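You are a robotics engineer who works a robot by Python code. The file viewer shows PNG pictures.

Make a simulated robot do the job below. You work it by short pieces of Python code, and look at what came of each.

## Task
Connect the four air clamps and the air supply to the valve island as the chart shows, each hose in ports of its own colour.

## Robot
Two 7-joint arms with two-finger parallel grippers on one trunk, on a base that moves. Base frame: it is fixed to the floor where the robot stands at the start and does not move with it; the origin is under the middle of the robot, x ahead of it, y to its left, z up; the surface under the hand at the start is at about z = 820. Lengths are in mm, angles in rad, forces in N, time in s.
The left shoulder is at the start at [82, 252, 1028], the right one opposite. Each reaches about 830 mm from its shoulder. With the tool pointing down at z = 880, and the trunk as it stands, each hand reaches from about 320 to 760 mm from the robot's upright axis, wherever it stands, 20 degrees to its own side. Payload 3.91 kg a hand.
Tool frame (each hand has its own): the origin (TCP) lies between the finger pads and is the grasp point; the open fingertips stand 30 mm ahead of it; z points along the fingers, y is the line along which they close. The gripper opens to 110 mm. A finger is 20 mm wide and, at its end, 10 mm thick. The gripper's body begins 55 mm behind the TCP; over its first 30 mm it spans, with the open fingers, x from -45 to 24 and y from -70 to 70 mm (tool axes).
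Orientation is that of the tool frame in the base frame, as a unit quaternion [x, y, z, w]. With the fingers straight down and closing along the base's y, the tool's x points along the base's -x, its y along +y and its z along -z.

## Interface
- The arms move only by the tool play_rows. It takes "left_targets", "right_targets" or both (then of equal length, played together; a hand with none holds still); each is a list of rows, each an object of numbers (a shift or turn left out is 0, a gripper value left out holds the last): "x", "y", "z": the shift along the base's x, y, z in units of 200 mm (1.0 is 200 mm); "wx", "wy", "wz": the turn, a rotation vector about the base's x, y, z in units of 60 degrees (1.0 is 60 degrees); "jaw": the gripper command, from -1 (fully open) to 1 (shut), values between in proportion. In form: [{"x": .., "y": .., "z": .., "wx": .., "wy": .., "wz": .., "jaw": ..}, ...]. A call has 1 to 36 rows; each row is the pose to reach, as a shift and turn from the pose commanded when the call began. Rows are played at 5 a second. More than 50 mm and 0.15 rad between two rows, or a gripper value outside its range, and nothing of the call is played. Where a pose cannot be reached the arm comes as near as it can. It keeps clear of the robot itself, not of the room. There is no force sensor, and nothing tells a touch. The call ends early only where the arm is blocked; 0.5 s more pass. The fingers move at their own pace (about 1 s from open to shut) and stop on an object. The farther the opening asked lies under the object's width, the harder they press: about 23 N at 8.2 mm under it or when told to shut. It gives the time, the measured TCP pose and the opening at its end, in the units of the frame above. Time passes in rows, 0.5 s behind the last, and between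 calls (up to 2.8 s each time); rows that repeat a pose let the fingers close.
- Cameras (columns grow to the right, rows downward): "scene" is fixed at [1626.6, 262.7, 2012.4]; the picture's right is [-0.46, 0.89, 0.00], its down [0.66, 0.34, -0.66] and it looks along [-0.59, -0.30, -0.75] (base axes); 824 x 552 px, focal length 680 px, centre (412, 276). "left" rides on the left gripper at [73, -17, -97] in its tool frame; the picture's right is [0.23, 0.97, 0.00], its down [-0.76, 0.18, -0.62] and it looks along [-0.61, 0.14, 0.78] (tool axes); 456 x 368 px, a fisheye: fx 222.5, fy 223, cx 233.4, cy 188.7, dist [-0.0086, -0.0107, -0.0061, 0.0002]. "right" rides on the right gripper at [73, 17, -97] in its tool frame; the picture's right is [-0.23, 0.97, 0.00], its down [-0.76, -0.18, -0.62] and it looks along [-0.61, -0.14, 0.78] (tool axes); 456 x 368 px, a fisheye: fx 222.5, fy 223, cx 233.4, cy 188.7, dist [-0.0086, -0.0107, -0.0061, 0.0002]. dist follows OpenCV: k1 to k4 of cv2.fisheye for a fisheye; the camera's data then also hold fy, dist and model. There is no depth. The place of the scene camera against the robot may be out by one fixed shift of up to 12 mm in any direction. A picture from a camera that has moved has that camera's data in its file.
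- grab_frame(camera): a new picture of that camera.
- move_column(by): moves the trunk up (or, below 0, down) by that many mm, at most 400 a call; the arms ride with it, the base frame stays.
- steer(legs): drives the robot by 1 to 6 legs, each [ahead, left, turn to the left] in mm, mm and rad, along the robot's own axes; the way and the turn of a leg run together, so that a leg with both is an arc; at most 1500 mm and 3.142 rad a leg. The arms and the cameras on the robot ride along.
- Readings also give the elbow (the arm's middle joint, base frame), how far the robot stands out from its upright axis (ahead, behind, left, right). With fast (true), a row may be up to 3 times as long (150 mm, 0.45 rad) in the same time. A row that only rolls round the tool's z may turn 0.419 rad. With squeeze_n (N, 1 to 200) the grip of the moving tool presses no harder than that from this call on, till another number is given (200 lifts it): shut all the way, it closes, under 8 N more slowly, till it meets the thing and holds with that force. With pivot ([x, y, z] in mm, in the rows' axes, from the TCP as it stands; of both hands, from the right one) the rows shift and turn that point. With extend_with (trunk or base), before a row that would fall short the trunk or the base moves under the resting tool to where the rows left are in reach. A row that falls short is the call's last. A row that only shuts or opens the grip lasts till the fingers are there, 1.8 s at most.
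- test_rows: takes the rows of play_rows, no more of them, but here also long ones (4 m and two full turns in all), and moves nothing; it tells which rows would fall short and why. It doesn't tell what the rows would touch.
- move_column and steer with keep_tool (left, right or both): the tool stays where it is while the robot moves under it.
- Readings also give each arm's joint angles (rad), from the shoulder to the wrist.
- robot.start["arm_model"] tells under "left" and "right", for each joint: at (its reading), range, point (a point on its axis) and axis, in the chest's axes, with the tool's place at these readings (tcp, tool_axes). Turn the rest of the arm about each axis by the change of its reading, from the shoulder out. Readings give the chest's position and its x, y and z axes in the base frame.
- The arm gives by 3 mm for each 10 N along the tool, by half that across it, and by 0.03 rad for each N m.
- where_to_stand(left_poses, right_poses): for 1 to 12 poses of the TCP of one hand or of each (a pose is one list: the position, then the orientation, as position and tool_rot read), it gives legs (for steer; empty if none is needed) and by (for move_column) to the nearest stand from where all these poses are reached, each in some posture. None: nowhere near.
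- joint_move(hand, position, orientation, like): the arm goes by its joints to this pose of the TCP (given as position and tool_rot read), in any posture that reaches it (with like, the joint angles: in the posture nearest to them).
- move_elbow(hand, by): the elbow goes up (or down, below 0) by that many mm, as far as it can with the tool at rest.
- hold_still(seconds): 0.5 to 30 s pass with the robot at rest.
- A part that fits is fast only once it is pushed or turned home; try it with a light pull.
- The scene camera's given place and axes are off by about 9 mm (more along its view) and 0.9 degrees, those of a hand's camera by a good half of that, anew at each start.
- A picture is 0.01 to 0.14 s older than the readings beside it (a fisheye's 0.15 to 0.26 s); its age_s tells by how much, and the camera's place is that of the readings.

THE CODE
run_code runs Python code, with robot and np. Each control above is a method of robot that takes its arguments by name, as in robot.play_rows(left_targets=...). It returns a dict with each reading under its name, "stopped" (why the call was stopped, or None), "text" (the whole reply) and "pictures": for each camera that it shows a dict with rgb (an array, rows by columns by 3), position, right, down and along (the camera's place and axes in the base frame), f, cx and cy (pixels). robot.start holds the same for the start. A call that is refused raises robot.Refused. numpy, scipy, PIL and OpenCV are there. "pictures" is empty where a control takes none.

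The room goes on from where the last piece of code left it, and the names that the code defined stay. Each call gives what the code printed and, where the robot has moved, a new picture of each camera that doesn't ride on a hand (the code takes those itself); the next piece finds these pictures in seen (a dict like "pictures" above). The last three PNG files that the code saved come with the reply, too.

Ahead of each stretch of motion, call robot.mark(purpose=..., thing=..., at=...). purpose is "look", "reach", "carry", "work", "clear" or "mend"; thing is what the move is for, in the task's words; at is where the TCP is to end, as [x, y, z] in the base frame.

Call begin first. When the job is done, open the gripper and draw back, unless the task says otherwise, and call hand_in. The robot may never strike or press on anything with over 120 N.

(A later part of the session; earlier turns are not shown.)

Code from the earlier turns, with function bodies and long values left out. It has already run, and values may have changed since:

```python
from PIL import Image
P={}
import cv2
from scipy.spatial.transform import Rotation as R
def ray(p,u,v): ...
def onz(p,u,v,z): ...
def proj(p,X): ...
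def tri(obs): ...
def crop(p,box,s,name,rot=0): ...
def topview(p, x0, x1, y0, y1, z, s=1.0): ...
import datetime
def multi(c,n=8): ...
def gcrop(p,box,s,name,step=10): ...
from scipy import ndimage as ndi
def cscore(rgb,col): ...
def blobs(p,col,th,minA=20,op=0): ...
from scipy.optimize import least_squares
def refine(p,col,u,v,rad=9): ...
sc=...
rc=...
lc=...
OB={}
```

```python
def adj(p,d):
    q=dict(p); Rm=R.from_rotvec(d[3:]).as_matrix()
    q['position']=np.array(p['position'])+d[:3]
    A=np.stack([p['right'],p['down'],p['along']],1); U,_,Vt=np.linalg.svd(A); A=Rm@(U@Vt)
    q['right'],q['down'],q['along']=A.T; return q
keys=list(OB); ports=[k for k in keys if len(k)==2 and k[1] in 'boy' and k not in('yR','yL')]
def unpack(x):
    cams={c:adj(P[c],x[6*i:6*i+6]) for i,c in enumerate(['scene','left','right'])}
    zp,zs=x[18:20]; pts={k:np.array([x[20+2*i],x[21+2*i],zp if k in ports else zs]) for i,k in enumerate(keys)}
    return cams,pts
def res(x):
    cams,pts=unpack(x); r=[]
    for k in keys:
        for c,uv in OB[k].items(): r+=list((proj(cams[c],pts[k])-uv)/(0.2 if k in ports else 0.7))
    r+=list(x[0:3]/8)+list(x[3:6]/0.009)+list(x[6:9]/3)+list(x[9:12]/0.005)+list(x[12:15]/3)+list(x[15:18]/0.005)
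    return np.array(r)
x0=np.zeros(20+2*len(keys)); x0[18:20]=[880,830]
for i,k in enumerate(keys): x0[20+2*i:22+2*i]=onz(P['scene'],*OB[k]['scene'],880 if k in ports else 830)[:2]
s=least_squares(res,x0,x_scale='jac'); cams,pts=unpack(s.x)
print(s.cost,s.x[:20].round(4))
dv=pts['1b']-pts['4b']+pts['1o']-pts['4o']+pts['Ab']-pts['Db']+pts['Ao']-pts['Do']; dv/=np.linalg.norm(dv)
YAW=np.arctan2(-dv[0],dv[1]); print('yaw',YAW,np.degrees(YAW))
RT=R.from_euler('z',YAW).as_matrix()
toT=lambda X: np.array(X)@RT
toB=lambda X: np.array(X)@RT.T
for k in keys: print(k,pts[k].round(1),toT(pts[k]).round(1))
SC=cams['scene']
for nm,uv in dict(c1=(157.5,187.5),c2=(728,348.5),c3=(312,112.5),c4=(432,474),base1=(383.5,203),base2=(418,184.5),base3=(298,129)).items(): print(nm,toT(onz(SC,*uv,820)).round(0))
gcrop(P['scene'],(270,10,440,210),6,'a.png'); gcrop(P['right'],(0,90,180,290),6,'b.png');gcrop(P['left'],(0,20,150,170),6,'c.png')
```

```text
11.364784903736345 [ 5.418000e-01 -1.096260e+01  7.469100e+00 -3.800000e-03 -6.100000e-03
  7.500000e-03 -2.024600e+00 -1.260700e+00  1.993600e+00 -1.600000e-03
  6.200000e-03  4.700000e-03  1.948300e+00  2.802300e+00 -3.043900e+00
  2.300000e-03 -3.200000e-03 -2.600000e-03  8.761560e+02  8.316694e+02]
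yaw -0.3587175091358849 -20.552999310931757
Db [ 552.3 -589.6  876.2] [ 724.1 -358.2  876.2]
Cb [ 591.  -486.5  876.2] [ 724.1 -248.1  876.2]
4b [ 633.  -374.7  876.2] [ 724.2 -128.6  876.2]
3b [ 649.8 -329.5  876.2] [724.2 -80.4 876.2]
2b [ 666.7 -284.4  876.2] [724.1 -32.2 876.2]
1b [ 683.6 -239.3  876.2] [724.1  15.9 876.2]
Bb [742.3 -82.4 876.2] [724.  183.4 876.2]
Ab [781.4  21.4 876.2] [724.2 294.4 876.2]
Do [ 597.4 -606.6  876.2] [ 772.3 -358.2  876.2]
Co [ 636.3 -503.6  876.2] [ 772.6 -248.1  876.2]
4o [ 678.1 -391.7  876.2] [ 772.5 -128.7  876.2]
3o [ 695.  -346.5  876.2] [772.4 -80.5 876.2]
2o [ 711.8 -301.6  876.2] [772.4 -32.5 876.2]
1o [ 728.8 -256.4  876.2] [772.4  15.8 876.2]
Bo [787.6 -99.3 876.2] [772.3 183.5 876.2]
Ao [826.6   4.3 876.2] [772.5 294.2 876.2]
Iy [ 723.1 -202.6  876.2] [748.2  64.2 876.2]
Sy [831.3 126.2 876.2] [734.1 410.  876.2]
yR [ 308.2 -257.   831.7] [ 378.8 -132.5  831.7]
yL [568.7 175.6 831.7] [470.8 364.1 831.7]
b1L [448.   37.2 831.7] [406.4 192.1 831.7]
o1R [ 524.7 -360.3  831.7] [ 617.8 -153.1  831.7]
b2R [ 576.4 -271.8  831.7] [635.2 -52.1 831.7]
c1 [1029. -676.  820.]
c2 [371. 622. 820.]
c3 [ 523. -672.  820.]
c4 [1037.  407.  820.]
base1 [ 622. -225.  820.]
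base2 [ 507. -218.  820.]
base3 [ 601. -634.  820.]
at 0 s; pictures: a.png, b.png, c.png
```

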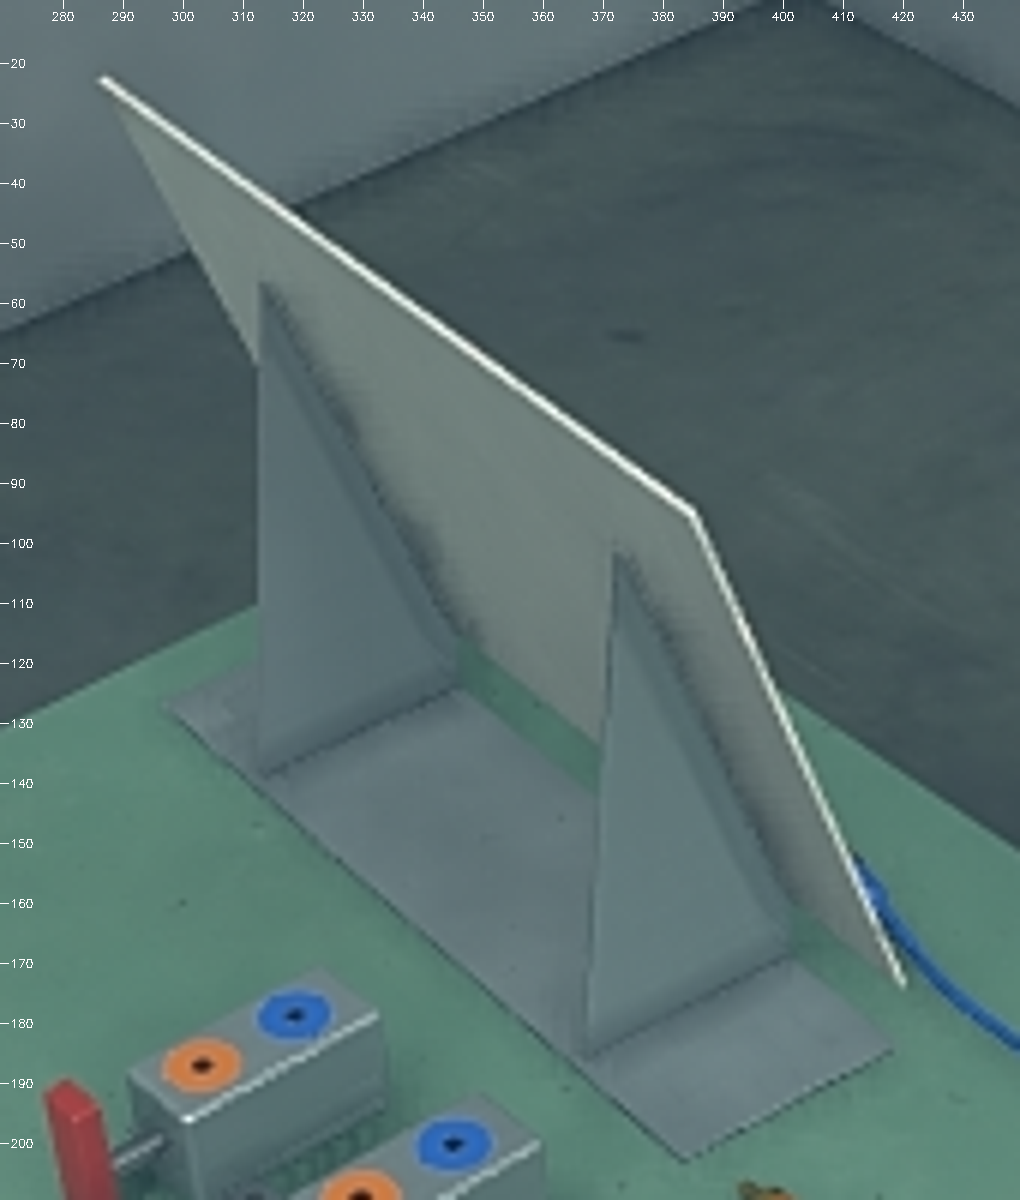

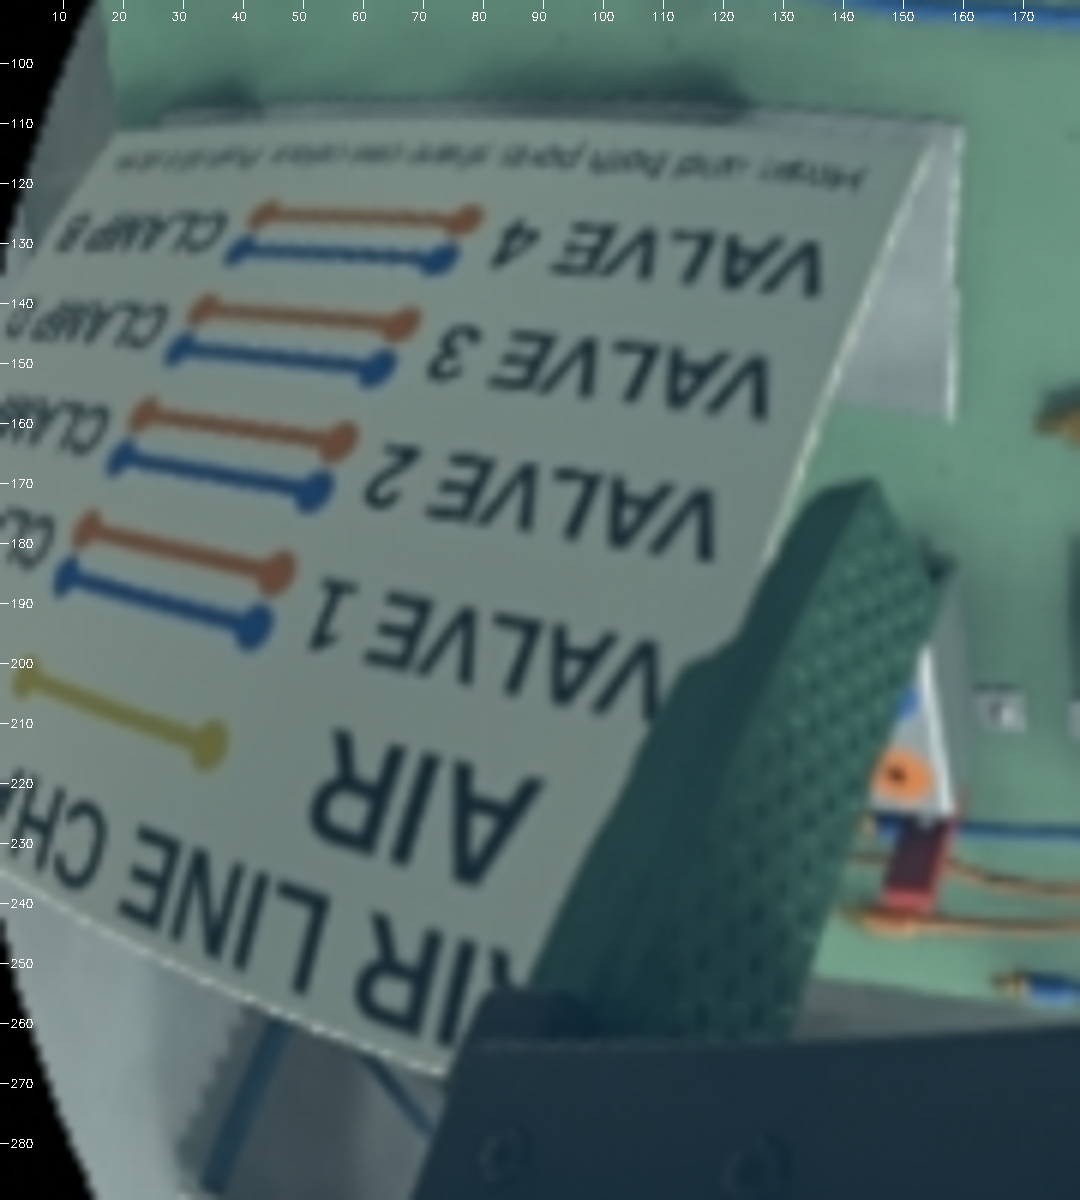

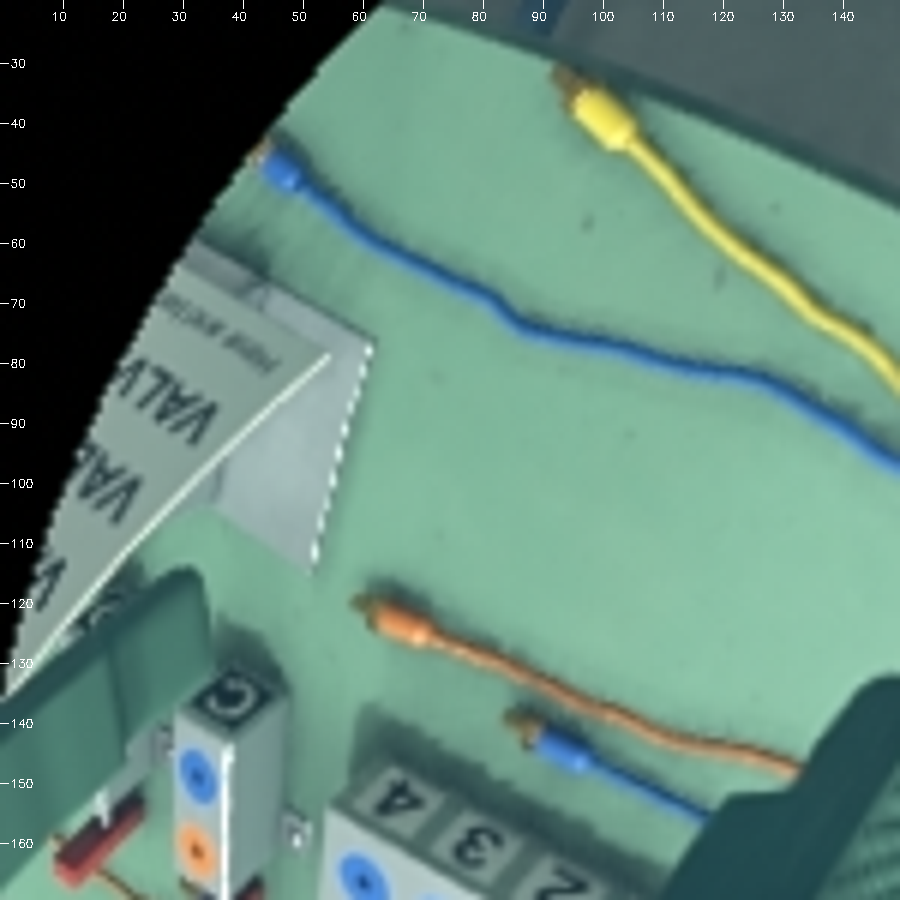

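```python
X,e=tri([(cams['scene'],420.2,174),(cams['right'],154.5,112.5),(cams['left'],54.5,78.8)]); print('BL',toT(X).round(),e); BL=toT(X)
# top-left on plane through BL, normal along chart width direction
wd=np.array([601,-634,0.])-np.array([622,-225,0.]); wd/=np.linalg.norm(wd)
o=toT(SC['position']); d=toT(ray(SC,385.3,95)); t=((BL-o)@wd)/(d@wd); TL=o+t*d; print('TL',TL.round())
TR=toT(onz(SC,286.5,22.5,TL[2])); print('TR',TR.round())
print(proj(cams['right'],[toB(TL+(TR-TL)*a) for a in (0,.2,.4,.6)]))
def tv_T(p,u0,u1,v0,v1,z,s=1.0,grid=50):
    us=np.arange(u1,u0,-1/s); vs=np.arange(v1,v0,-1/s)
    UU,VV=np.meshgrid(us,vs,indexing='ij')
    uv=proj(p,toB(np.stack([UU.ravel(),VV.ravel(),np.full(UU.size,z)],1))).astype(np.float32)
    tv=cv2.remap(p['rgb'],uv[:,0].reshape(UU.shape),uv[:,1].reshape(UU.shape),cv2.INTER_CUBIC)
    if grid:
        for x in np.arange(np.ceil(u0/grid)*grid,u1,grid):
            y=int((u1-x)*s); cv2.line(tv,(0,y),(12,y),(255,255,255),1); cv2.putText(tv,str(int(x)),(14,y+4),0,0.4,(255,255,255))
        for v in np.arange(np.ceil(v0/grid)*grid,v1,grid):
            x=int((v1-v)*s); cv2.line(tv,(x,0),(x,12),(255,255,255),1); cv2.putText(tv,str(int(v)),(x-12,24),0,0.4,(255,255,255))
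    return tv
Image.fromarray(tv_T(SC,330,1080,-700,660,830,1.25)).save('a.png')
```

```text
BL [ 501. -216.  854.] [array([-0. ,  0.1]), array([0.4, 0.6]), array([-0.1, -0.6])]
TL [ 603. -221. 1139.]
TR [ 581. -641. 1139.]
[[101.8970132  277.16438561]
 [ 54.12058964 261.19852057]
 [ 20.32701758 246.05809987]
 [ -2.6737384  233.02188744]]
at 0 s; pictures: a.png
```

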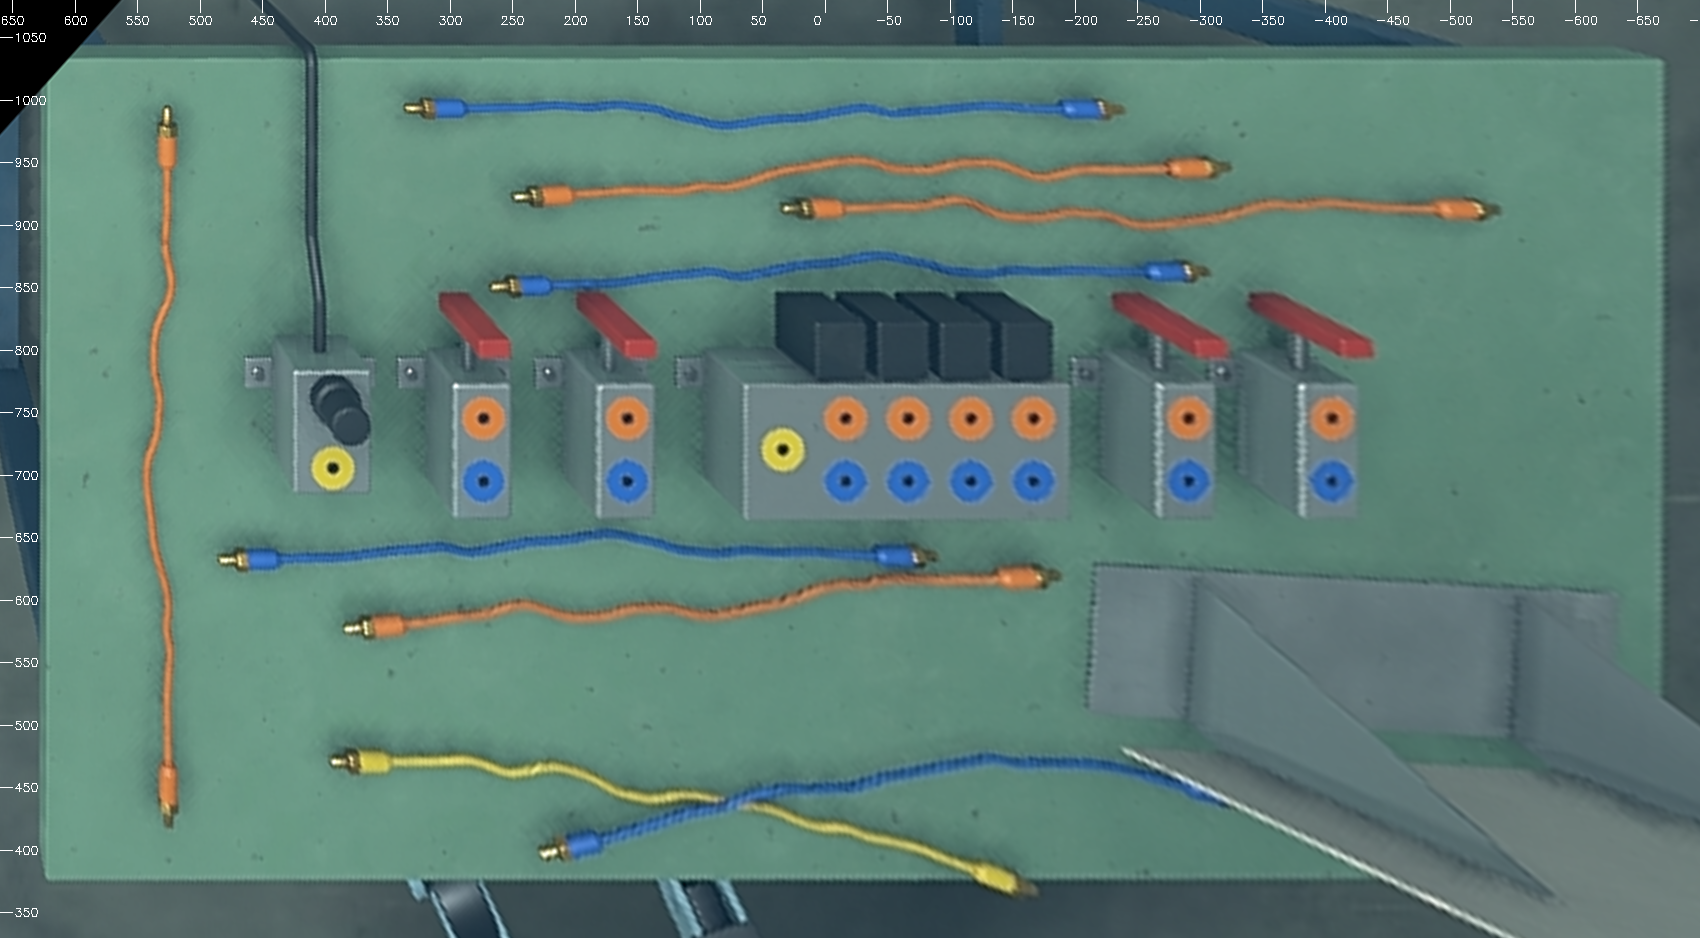

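```python
gcrop(P['scene'],(440,0,800,290),4,'a.png',20)
gcrop(P['left'],(150,0,456,150),5,'b.png',20)
gcrop(P['scene'],(160,200,700,552),3,'c.png',20)
```

```text
at 0 s; pictures: a.png, b.png, c.png
```

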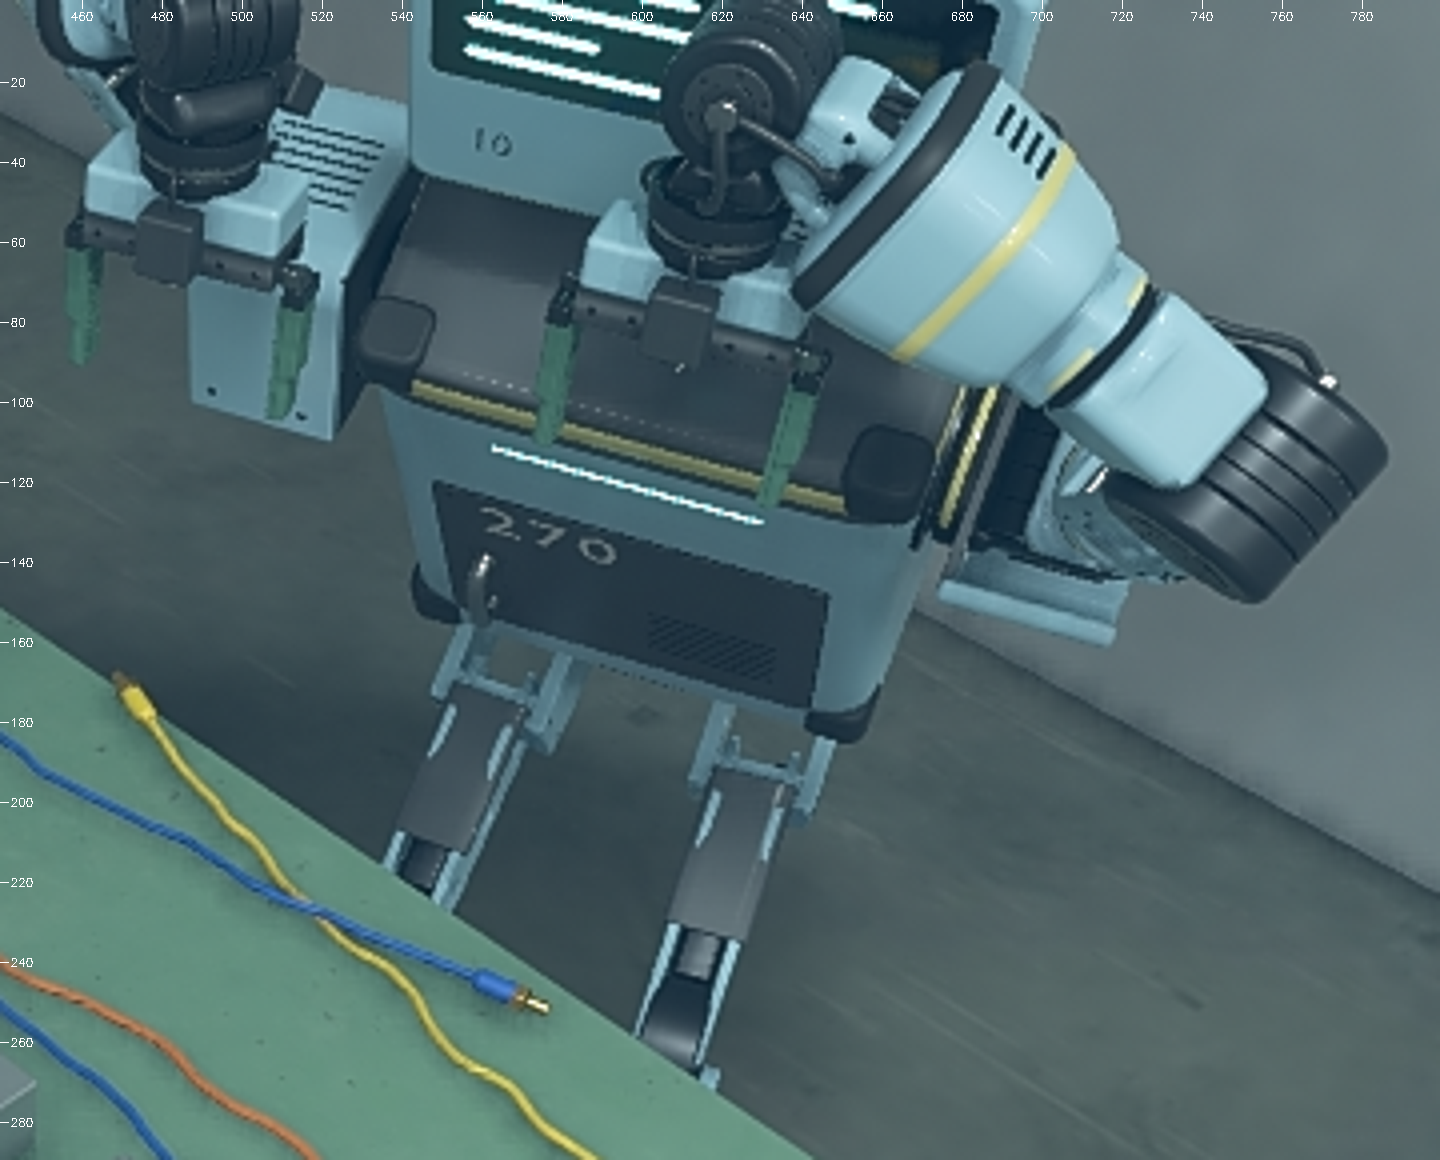

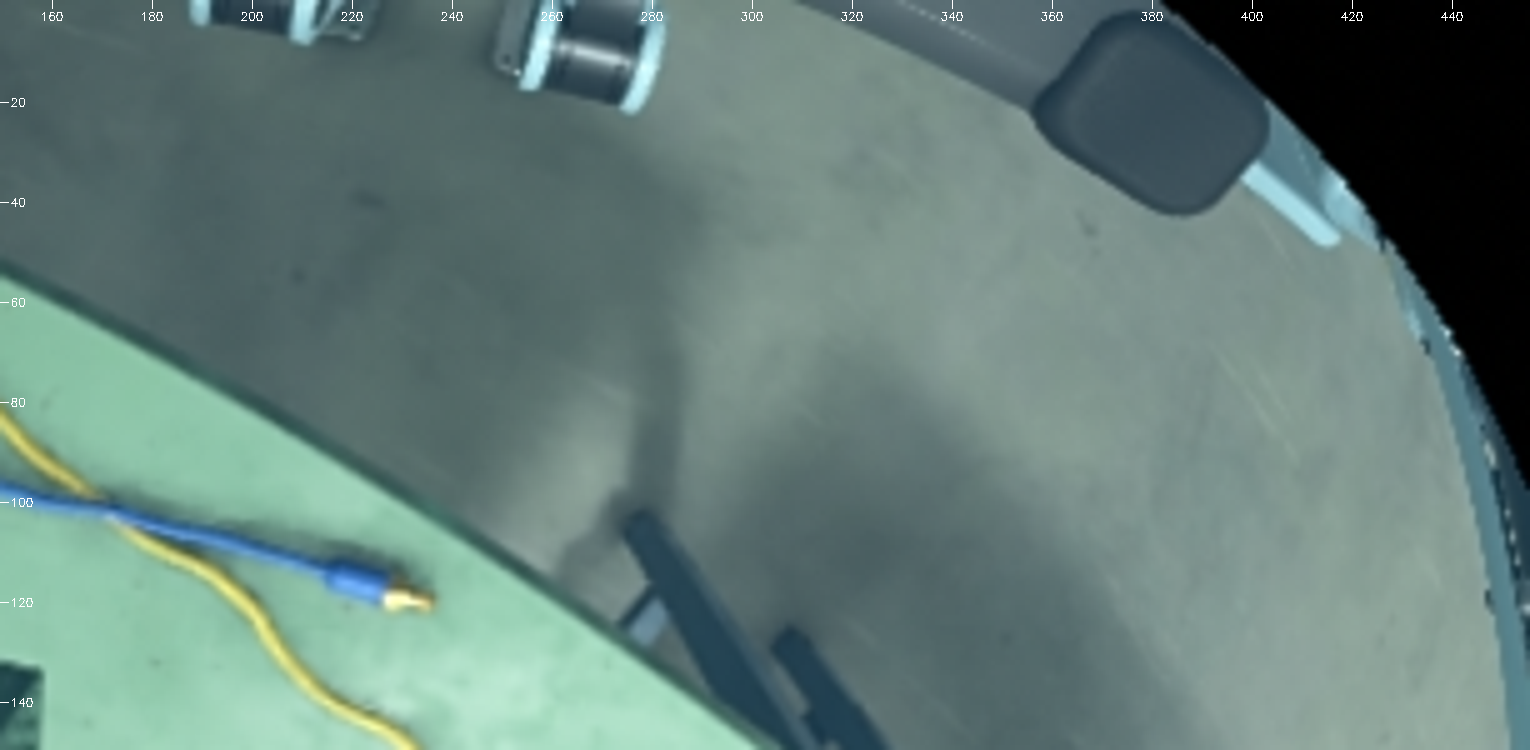

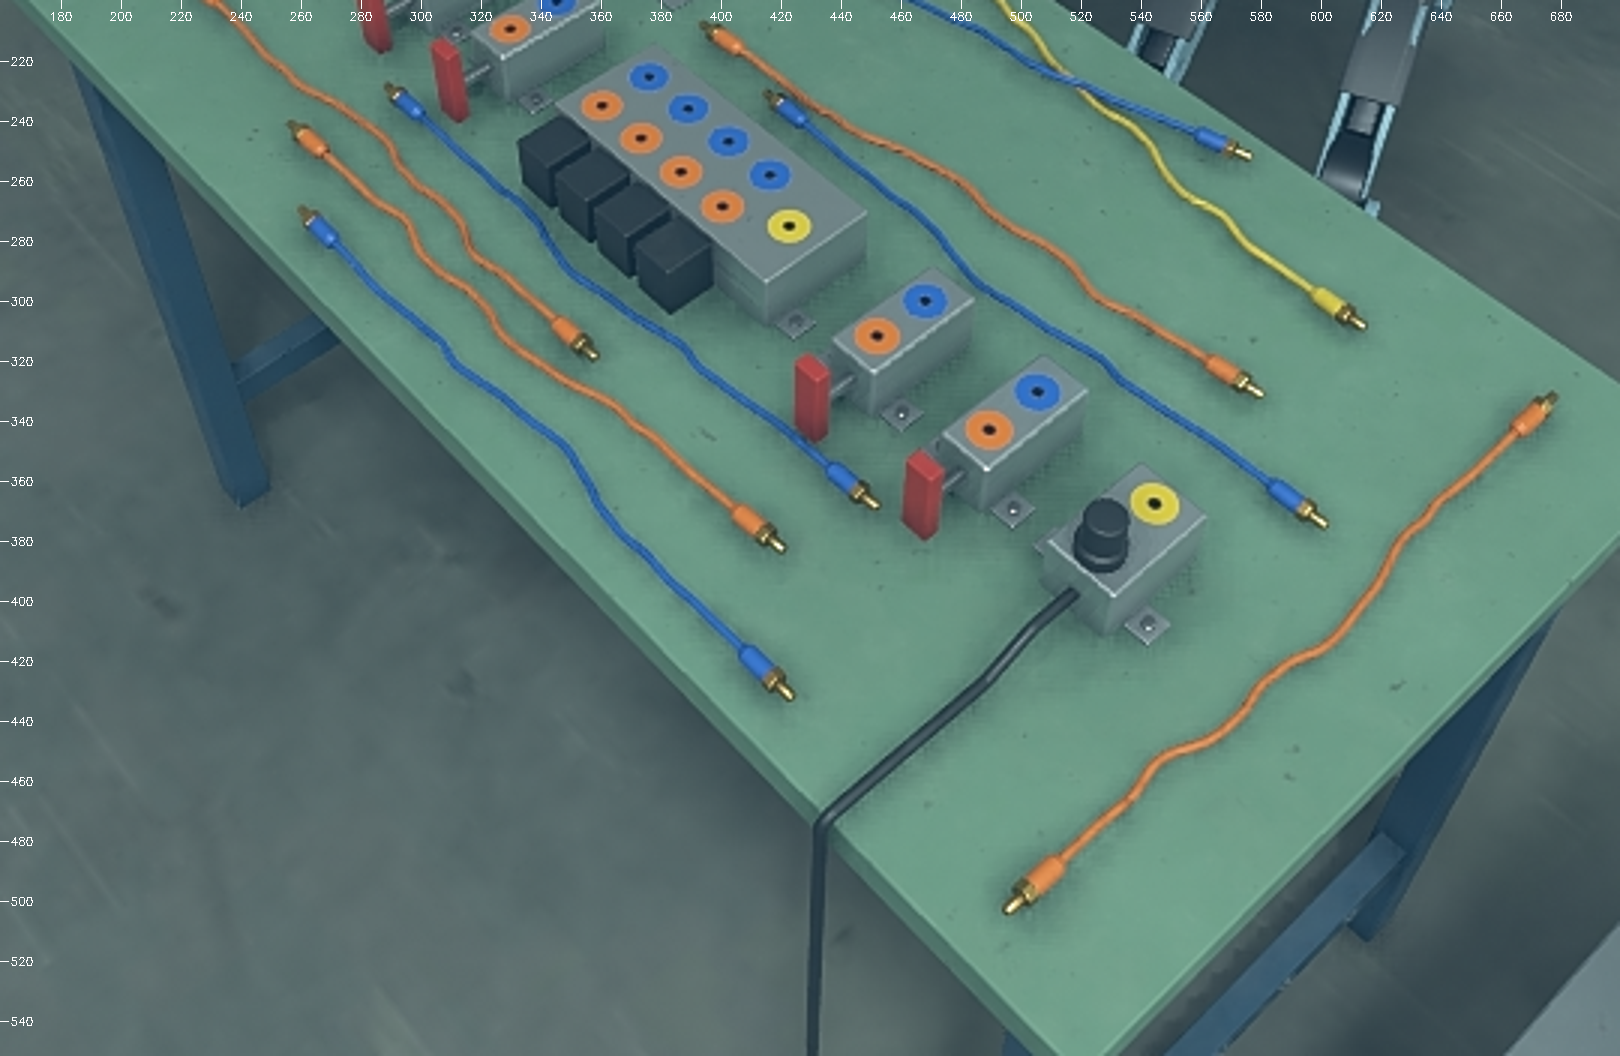

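```python
def sym(uvR,uvL):
    f=lambda x: np.r_[proj(SC,[x[0],-x[1],x[2]])-uvR,proj(SC,x)-uvL]
    s=least_squares(f,[100,150,900.]); return s.x.round(),s.fun.round(1)
print('top edge',sym((531,90),(668,128)))
print('stripe',sym((543,96),(651,125.5)))
print('panel top',sym((548,119.5),(646.5,148)))
print('panel bottom',sym((553,152),(643,177)))
print('corner',sym((545,152),(654,183)))
print('thigh',sym((548,210),(615.5,232)))
print('knee',tri([(SC,607,263),(cams['left'],266,15)]))
print('left corner',tri([(SC,662,119),(cams['left'],380,24)]))
print('table2',toT(onz(SC,789,405,820)),toT(onz(SC,668,552,820)))
AM=robot.start['arm_model']
def fk_chest(h,q):
    m=AM[h]; Rm=np.eye(3); t=np.zeros(3); pts=[];ax=[]
    for i in range(7):
        a=np.array(m['axis'][i]); a=a/np.linalg.norm(a); p=np.array(m['point'][i])
        pts.append(Rm@p+t); ax.append(Rm@a)
        Ri=R.from_rotvec(a*(q[i]-m['at'][i])).as_matrix()
        t=t+Rm@(p-Ri@p); Rm=Rm@Ri
    return Rm@np.array(m['tcp'])+t, Rm@np.array(m['tool_axes']).T, np.array(pts), np.array(ax)
C0=np.array(robot.start['chest position']); CA=np.array(robot.start['chest axes']).T
for h in ('left','right'):
    p,Rm,pt,ax=fk_chest(h,robot.start[h+'_joint angles']); print(h,(CA@p+C0).round(1),(CA@Rm).round(3),(pt@CA.T+C0).round(),sep='\n')
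    p,Rm,pt,ax=fk_chest(h,np.zeros(7)); print(p.round(1),Rm.round(2),pt.round(1),ax.round(2),sep='\n')
```

```text
top edge (array([ 202.,  169., 1060.]), array([-0. ,  0.1,  0. , -0.1]))
stripe (array([ 218.,  132., 1064.]), array([ 0.1, -0.2, -0.1,  0.2]))
panel top (array([136., 131., 943.]), array([-0. ,  0.1,  0. , -0.1]))
panel bottom (array([ -3., 135., 740.]), array([ 0.3, -1. , -0.3,  1. ]))
corner (array([-36., 167., 705.]), array([ 0.3, -1. , -0.3,  0.9]))
thigh (array([ 27., 109., 537.]), array([ 0.1, -0.2, -0.1,  0.2]))
knee (array([171.14100443, 113.71819434, 540.3653987 ]), [array([-3.9, -0.4]), array([3.6, 0.3])])
left corner (array([ 216.1758169 ,  150.47115772, 1087.22596288]), [array([-0.3,  0.2]), array([0.6, 0. ])])
table2 [404.41859454 777.96046203 820.        ] [831.16302963 783.91362978 820.        ]
left
[ 361.7   46.3 1180.6]
[[-1.     0.002  0.001]
 [ 0.002  1.     0.001]
 [-0.001  0.001 -1.   ]]
[[  82.  182. 1028.]
 [  82.  252. 1028.]
 [ 161.  280. 1083.]
 [ 346.  317. 1223.]
 [ 367.  235. 1282.]
 [ 362.   46. 1371.]
 [ 362.   46. 1316.]]
[  20.   252.1 -829.9]
[[-1. -0.  0.]
 [-0.  1.  0.]
 [-0.  0. -1.]]
[[  20.   182.     0. ]
 [  20.   252.     0. ]
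 [  20.   252.   -99.9]
 [  50.   252.  -332.8]
 [  20.1  252.  -431.1]
 [  20.   252.1 -640. ]
 [  20.   252.1 -694.9]]
[[ 0. -1.  0.]
 [ 1.  0.  0.]
 [-0. -0.  1.]
 [ 0. -1. -0.]
 [-0. -0.  1.]
 [ 0. -1. -0.]
 [-0. -0.  1.]]
right
[ 369.7 -222.4 1155.8]
[[-1.    -0.001  0.002]
 [-0.001  1.     0.001]
 [-0.002  0.001 -1.   ]]
[[  82. -182. 1028.]
 [  82. -252. 1028.]
 [  99. -315. 1104.]
 [ 161. -443. 1291.]
 [ 235. -381. 1325.]
 [ 369. -223. 1346.]
 [ 369. -223. 1291.]]
[  20.  -251.8 -830. ]
[[-1. -0.  0.]
 [-0.  1.  0.]
 [-0.  0. -1.]]
[[  20.  -182.     0. ]
 [  20.  -252.     0. ]
 [  20.  -252.   -99.8]
 [  50.  -252.  -332.8]
 [  20.  -251.9 -431.1]
 [  20.  -251.9 -640. ]
 [  20.  -251.9 -695. ]]
[[ 0. -1.  0.]
 [-1.  0. -0.]
 [ 0.  0. -1.]
 [ 0. -1. -0.]
 [ 0. -0. -1.]
 [ 0. -1. -0.]
 [ 0.  0. -1.]]
at 0 s; pictures: none, as the robot has not moved
```

```python
def vert(top,bot,zb=820):
    B=onz(SC,*bot,zb); s=least_squares(lambda z:proj(SC,[B[0],B[1],z[0]])-top,[880.]); return toT(B).round(),s.x.round(),s.fun.round(1)
print('island corner',vert((415.2,293),(414.3,308)))
print('clampA corner',vert((488.5,355.7),(486.5,370.5)))
print('red A',vert((470,359.5),(467.5,379.7)))
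print('red B',vert((432.5,326.5),(431.5,347)))
print('red C',vert((308,218.5),(312.5,240.3)))
print('solenoid',vert((382,290),(383,304)))
print('red top C tri',tri([(SC,308,215.5),(cams['right'],151.3,241.3),(cams['left'],31,180.7)]),)
X,e=tri([(SC,308,215.5),(cams['right'],151.3,241.3),(cams['left'],31,180.7)]); print(toT(X))
for z in (895,905,915): print(z,[toT(onz(SC,*uv,z)).round() for uv in ((461.5,353.5),(466,349),(474.5,355),(470,359.5))])
for nm,uv in dict(isl1=(415.2,293),isl2=(448.5,270.5),isl3=(378,214.5),isl4=(344.5,234),A1=(488.5,355.7),A2=(522,329.7),A3=(507.5,317.5),A4=(474,343.7),S1=(530.7,398),S2=(561.5,371.7),S3=(540,354),S4=(509,380)).items(): print(nm,toT(onz(SC,*uv,876)).round())
for z in (905,915,925): print('knob',z,toT(onz(SC,528,372,z)).round())
print('walls',[toT(onz(SC,*uv,0)).round() for uv in ((0,183),(200,96),(404,8),(824,250))])
print('legs',[toT(onz(SC,*uv,0)).round() for uv in ((240,368),(616,513))],toT(SC['position']))
print('b1R',toT(onz(cams['right'],118,84.3,831)),toT(onz(cams['left'],46.3,47.7,831)),toT(onz(cams['right'],106,81.5,831)))
r=robot.test_rows(right_targets=[dict(x=0.5,z=-0.8,wz=1.0)]); print(r)
gcrop(P['right'],(90,30,250,120),9,'a.png')
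```

```text
island corner (array([796.,  89., 820.]), array([873.]), array([-1.,  0.]))
clampA corner (array([796., 315., 820.]), array([874.]), array([0., 0.]))
red A (array([841., 304., 820.]), array([894.]), array([-0.5, -0. ]))
red B (array([840., 193., 820.]), array([893.]), array([-0.5, -0. ]))
red C (array([ 839., -239.,  820.]), array([895.]), array([ 0.9, -0.1]))
solenoid (array([841.,  32., 820.]), array([869.]), array([ 0.2, -0. ]))
red top C tri (array([ 698.31616307, -522.54887119,  897.66987363]), [array([0.1, 0.4]), array([ 0.6, -0.6]), array([-0.8,  0.3])])
[ 837.31997981 -244.12709353  897.66987363]
895 [array([844., 284., 895.]), array([829., 282., 895.]), array([827., 304., 895.]), array([841., 305., 895.])]
905 [array([849., 288., 905.]), array([834., 287., 905.]), array([832., 308., 905.]), array([846., 310., 905.])]
915 [array([854., 293., 915.]), array([840., 291., 915.]), array([838., 313., 915.]), array([852., 314., 915.])]
isl1 [796.  92. 876.]
isl2 [696.  93. 876.]
isl3 [ 696. -154.  876.]
isl4 [ 798. -156.  876.]
A1 [797. 315. 876.]
A2 [697. 317. 876.]
A3 [696. 274. 876.]
A4 [797. 275. 876.]
S1 [807. 439. 876.]
S2 [717. 439. 876.]
S3 [716. 383. 876.]
S4 [808. 383. 876.]
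knob 905 [784. 406. 905.]
knob 915 [789. 409. 915.]
knob 925 [795. 413. 925.]
walls [array([ 1266., -2198.,     0.]), array([  243., -2191.,     0.]), array([-1151., -2176.,     0.]), array([-1082.,   492.,     0.])]
legs [array([ 999., -614.,    0.]), array([436., 596.,   0.])] [1435.19231419  806.96039592 2019.86905738]
b1R [ 446.79049595 -305.09519769  831.        ] [ 445.83032559 -302.51648092  831.        ] [ 439.06237511 -334.23474619  831.        ]
{'stopped': None, 'text': 'every row is in reach', 'every row is in reach': '', 'pictures': {}}
at 0 s; pictures: scene, a.png
```

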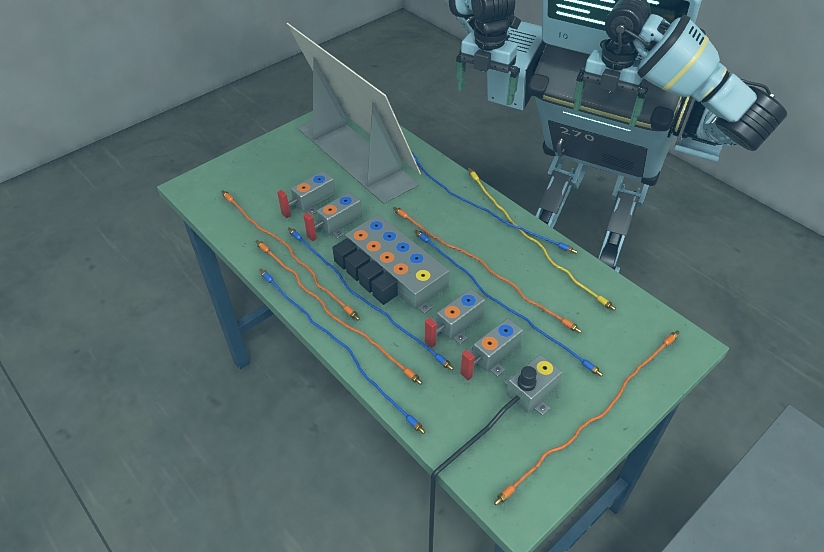

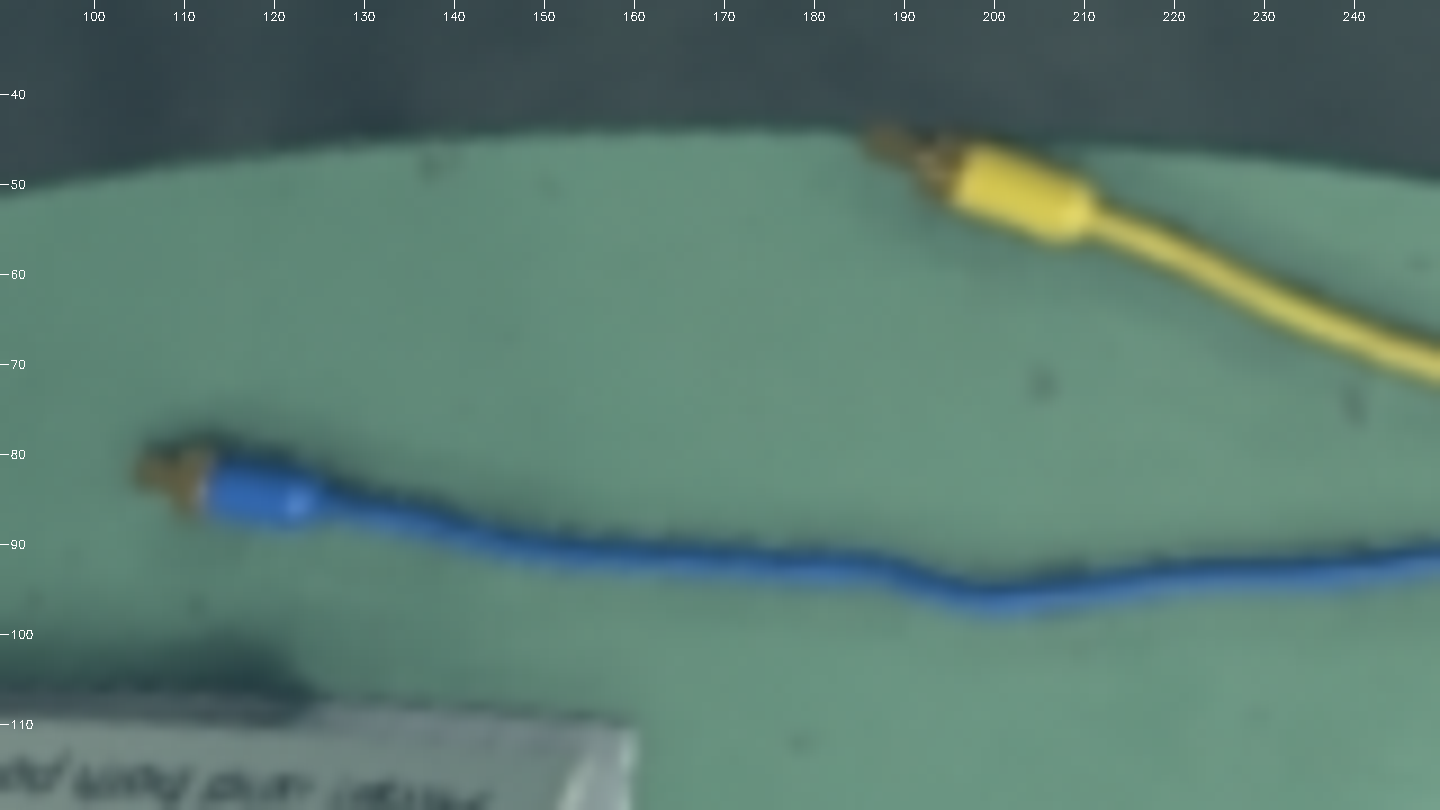

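```python
lib=r'''
import numpy as np
from scipy.spatial.transform import Rotation as R
LO=np.array([-1.15192,-0.40143,-2.56563,0.03491,-2.86234,-2.00713,-3.00197]); HI=np.array([2.96706,2.56563,2.56563,2.51327,2.86234,2.00713,3.00197])
def _geo(s):
    pts=np.array([[20,182*s,0],[20,252*s,0],[20,252*s,-100],[50,252*s,-333],[20,252*s,-431],[20,252*s,-640],[20,252*s,-695.]])
    ax=np.array([[0,-1,0],[s,0,0],[0,0,s],[0,-1,0],[0,0,s],[0,-1,0],[0,0,s]],float)
    K=np.array([[[0,-a[2],a[1]],[a[2],0,-a[0]],[-a[1],a[0],0]] for a in ax])
    return pts,ax,K,K@K,np.array([20,252*s,-830.])
GEO={'left':_geo(1),'right':_geo(-1)}
T0=np.diag([-1.,1,-1]); I3=np.eye(3)
def fk(h,q,ch):
    pts,ax,K,K2,tcp=GEO[h]; t=ch[0].copy(); Rm=ch[1]; P=np.empty((7,3));A=np.empty((7,3))
    s=np.sin(q);c=1-np.cos(q)
    for i in range(7):
        P[i]=Rm@pts[i]+t; A[i]=Rm@ax[i]
        Rm=Rm@(I3+s[i]*K[i]+c[i]*K2[i]); t=P[i]-Rm@pts[i]
    return Rm@tcp+t,Rm@T0,P,A
def logR(M):
    w=np.array([M[2,1]-M[1,2],M[0,2]-M[2,0],M[1,0]-M[0,1]])/2; s=np.linalg.norm(w); c=(np.trace(M)-1)/2
    if s<1e-9: return w
    return w/s*np.arctan2(s,c)
def swivel(h,P):
    S,E,W=P[1],P[3],P[5]; n=(W-S)/np.linalg.norm(W-S); up=np.array([0,0,1.])-n*n[2]; up/=np.linalg.norm(up)
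    out=np.cross(up,n)*(1 if h=='left' else -1); e=E-S
    return np.degrees(np.arctan2(e@out,-(e@up)))   # 0 down, 90 out, 180 up
def ik(h,p,Rm,ch,q0,it=60,center=0.0):
    q=np.array(q0,float)
    for k in range(it):
        x,M,P,A=fk(h,q,ch); e=np.r_[(p-x)/300,logR(Rm@M.T)]
        n=np.linalg.norm(e)
        if n<1e-4 and k>0: break
        J=np.vstack([np.cross(A,x-P).T/300,A.T])
        if n>0.4: e*=0.4/n
        Jp=J.T@np.linalg.inv(J@J.T+1e-4*np.eye(6)); dq=Jp@e
        if center and k<3:
            g=-((q-(LO+HI)/2)/((HI-LO)/2))**5*center; dq+=g-Jp@(J@g)
        q=np.clip(q+dq,LO,HI)
    return q,n
def ik_all(h,p,Rm,ch,sw):
    """all solutions at swivel angle sw (deg)"""
    s=1 if h=='left' else -1; pts,ax,K,K2,tcp=GEO[h]
    W=ch[1].T@(p-190*Rm[:,2]-ch[0]); M=ch[1].T@Rm@T0.T; S=pts[1]; d=W-S; D=np.linalg.norm(d)
    a=np.hypot(333,30);b=np.hypot(307,30)
    if D>a+b-0.3 or D<150: return []
    q4=np.pi-np.arccos((a*a+b*b-D*D)/(2*a*b))-np.arctan2(30,333)-np.arctan2(30,307)
    q4=None
    g=np.pi-np.arccos((a*a+b*b-D*D)/(2*a*b)); q4=g+np.arctan2(30,333)+np.arctan2(30,307)
    R4=I3+np.sin(q4)*K[3]+(1-np.cos(q4))*K2[3]; e0=pts[3]-S; w0=e0+R4@(pts[5]-pts[3])
    n=d/D; zz=ch[1].T@np.array([0,0,1.]); up=zz-n*(n@zz); up/=np.linalg.norm(up); out=np.cross(up,n)*s
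    m=-up*np.cos(np.radians(sw))+out*np.sin(np.radians(sw))
    n0=w0/np.linalg.norm(w0); m0=e0-n0*(e0@n0); m0/=np.linalg.norm(m0)
    R3=np.stack([n,m,np.cross(n,m)],1)@np.stack([n0,m0,np.cross(n0,m0)],1).T
    y,x,z=R.from_matrix(R3).as_euler('YXZ'); sols=[]
    Rw=(R3@R4).T@M; a5,a6,a7=R.from_matrix(Rw).as_euler('ZYZ')
    wr=lambda t:(t+np.pi)%(2*np.pi)-np.pi
    for (Y,X,Z) in ((y,x,z),(y+np.pi,np.pi-x,z+np.pi)):
        for (A5,A6,A7) in ((a5,a6,a7),(a5+np.pi,-a6,a7+np.pi)):
            q=wr(np.array([-Y,s*X,s*Z,q4,s*A5,-A6,s*A7]))
            if np.all(q>=LO) and np.all(q<=HI): sols.append(q)
    return sols
def margin(q): return np.minimum(q-LO,HI-q).min()
'''
open('kin.py','w').write(lib); exec(lib)
import warnings; warnings.filterwarnings('ignore')
def chestT(u,v,head=0,dz=0,pitch=np.arcsin(0.5619),x=68):
    Rz=R.from_euler('z',head).as_matrix()
    return (np.array([u,v,0.])+Rz@[x,0,1039.7+dz],Rz@R.from_euler('y',pitch).as_matrix())
def toolR(a,hdir,th,top=True):
    # a: plug tip direction, hdir: unit vector across the plug, away from the hand
    a=np.array(a,float);hdir=np.array(hdir,float);th=np.radians(th)
    z=np.cos(th)*a+np.sin(th)*hdir; x=-np.sin(th)*a+np.cos(th)*hdir
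    if not top: x=-x
    return np.stack([x,np.cross(z,x),z],1)
def az(d): return np.array([np.cos(np.radians(d)),np.sin(np.radians(d)),0])
DN=np.array([0,0,-1.])
ch=(C0,CA)
for h in ('left','right'):
    q=np.array(robot.start[h+'_joint angles']); x,M,Pp,A=fk(h,q,ch); sw=swivel(h,Pp); print(x.round(),sw,[s.round(2) for s in ik_all(h,x,M,ch,sw)])
def scan(h,pc,Rm,ch):
    p=np.array(pc,float)-27*Rm[:,2]; out={}
    for sw in range(0,181,15):
        for q in ik_all(h,p,Rm,ch,sw):
            if margin(q)>0.1: out.setdefault('+' if q[5]>0 else '-',[]).append(sw)
    return out
for dz in (0,120):
  ch=chestT(100,150,0,dz)
  for top,th in ((True,58),(False,45)):
    print('dz',dz,'top',top)
    for nm,h,pc,a in (('o1L','left',(578,348,829),93),('o1R','right',(618,-153,829),-90),('b1L','left',(404,192,829),103),('b1R','right',(446,-304,829),-104),('yR','right',(379,-132,829),-108)):
        print(' ',nm,scan(h,pc,toolR(az(a),DN,th,top),ch))
    for nm,h,pc,a in (('Bo','left',(772,183,895),0),('Bo','left',(772,183,895),-30),('4o','right',(772,-128,895),0),('4o','right',(772,-128,895),20),('S','left',(734,410,895),0),('I','right',(748,64,895),20)):
        print(' ',nm,a,scan(h,pc,toolR(DN,az(a),th,top),ch))
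```

```text
[ 362.   47. 1181.] 94.52563400216066 []
[ 370. -223. 1156.] 123.83404873853493 [array([ 0.38,  2.46,  0.88,  1.87,  2.54, -1.67,  0.87]), array([ 0.38,  2.46,  0.88,  1.87, -0.6 ,  1.67, -2.27])]
dz 0 top True
  o1L {'+': [105, 120, 135]}
  o1R {'-': [105, 105, 120], '+': [105, 105, 120]}
  b1L {'-': [105, 120, 135], '+': [105, 120, 135]}
  b1R {'-': [105, 120, 135], '+': [105, 120, 135]}
  yR {}
  Bo 0 {'-': [15, 30, 45, 60, 75, 90, 105, 120, 135, 150], '+': [75, 90, 105, 120, 135, 150]}
  Bo -30 {'-': [30, 45, 60, 75, 90, 105, 120, 135], '+': [30, 45, 60, 75, 90, 105, 120, 135]}
  4o 0 {'-': [30, 45, 60, 75, 90, 90, 105, 105, 120, 120], '+': [45, 60, 75, 90, 90, 105, 105, 120, 120]}
  4o 20 {'-': [0, 60, 75, 90, 90, 105, 105, 120, 135], '+': [0, 15, 30, 45, 60, 75, 90, 90, 105, 105, 120]}
  S 0 {'-': [30, 45, 60, 75, 90, 90, 105, 105, 120, 120], '+': [60, 75, 90, 90, 105, 105, 120, 120]}
  I 20 {'-': [30, 45, 60, 75, 90, 105, 120, 135], '+': [45, 60, 75, 90, 105, 120, 135]}
dz 0 top False
  o1L {'-': [120, 135]}
  o1R {'-': [120, 135], '+': [120, 135]}
  b1L {'-': [120, 135], '+': [120, 135]}
  b1R {'-': [120, 135]}
  yR {}
  Bo 0 {'-': [15, 30, 45, 60, 75, 90, 105, 120, 135, 150], '+': [60, 75, 90, 105, 120, 135, 150]}
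  Bo -30 {'-': [0, 15, 30, 45, 60, 75, 90, 105, 120, 135], '+': [30, 45, 60, 75, 90, 105, 120, 135]}
  4o 0 {'-': [0, 15, 30, 45, 60, 75, 90, 90, 105, 105, 120, 120], '+': [30, 45, 60, 75, 90, 90, 105, 105, 120, 120]}
  4o 20 {'-': [0, 15, 30, 45, 60, 75, 90, 90, 105, 105, 120, 120, 135], '+': [60, 75, 90, 90, 105, 105, 120, 120, 135]}
  S 0 {'-': [0, 15, 30, 45, 60, 75, 90, 90, 105, 105, 120, 120], '+': [30, 45, 60, 75, 90, 90, 105, 105, 120, 120]}
  I 20 {'-': [0, 15, 30, 45, 60, 75, 90, 105, 120, 135], '+': [30, 45, 60, 75, 90, 105, 120, 135]}
dz 120 top True
  o1L {'+': [105, 120, 135]}
  o1R {'-': [90, 105, 120], '+': [90, 105, 120]}
  b1L {'-': [90, 105, 120, 135], '+': [90, 105, 120, 135]}
  b1R {'-': [105, 105], '+': [105, 105, 120, 135, 150]}
  yR {}
  Bo 0 {'-': [0, 15, 30, 45, 60, 75, 90, 105, 120, 135], '+': [0, 105, 120, 135]}
  Bo -30 {'-': [45, 60, 75, 90, 105, 120, 135], '+': [45, 60, 75, 90]}
  4o 0 {'-': [30, 45, 60, 75, 90, 105, 105, 120, 120]}
  4o 20 {'-': [0, 15, 60, 75, 90, 105, 105, 120, 120, 135], '+': [0, 15, 30, 45, 60, 75, 90]}
  S 0 {'-': [30, 45, 60, 75, 90, 105, 105, 120, 120]}
  I 20 {'-': [30, 45, 60, 75, 90, 105, 120]}
dz 120 top False
  o1L {'-': [120, 135]}
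  o1R {'-': [105, 120], '+': [105, 120]}
  b1L {'-': [105, 120], '+': [105, 120]}
  b1R {'-': [120, 135]}
  yR {'-': [105, 120], '+': [105, 120]}
  Bo 0 {'-': [0, 15, 30, 45, 60, 75, 90, 105, 120, 135], '+': [75, 90, 105, 120, 135]}
  Bo -30 {'-': [0, 15, 30, 45, 60, 75, 90, 105, 120, 135], '+': [45, 60, 75, 90, 105, 120, 135]}
  4o 0 {'-': [0, 15, 30, 45, 60, 75, 90, 105, 105, 120, 120], '+': [45, 60, 75, 90, 105, 105, 120, 120]}
  4o 20 {'-': [0, 15, 30, 45, 60, 75, 90, 105, 105, 120, 120, 135], '+': [60, 75, 90, 105, 105, 120, 120, 135]}
  S 0 {'-': [0, 15, 30, 45, 60, 75, 90, 105, 105, 120, 120], '+': [45, 60, 75, 90, 105, 105, 120, 120]}
  I 20 {'-': [0, 15, 30, 45, 60, 75, 90, 105, 120, 135], '+': [45, 60, 75, 90, 105, 120, 135]}
at 0 s; pictures: none, as the robot has not moved
```

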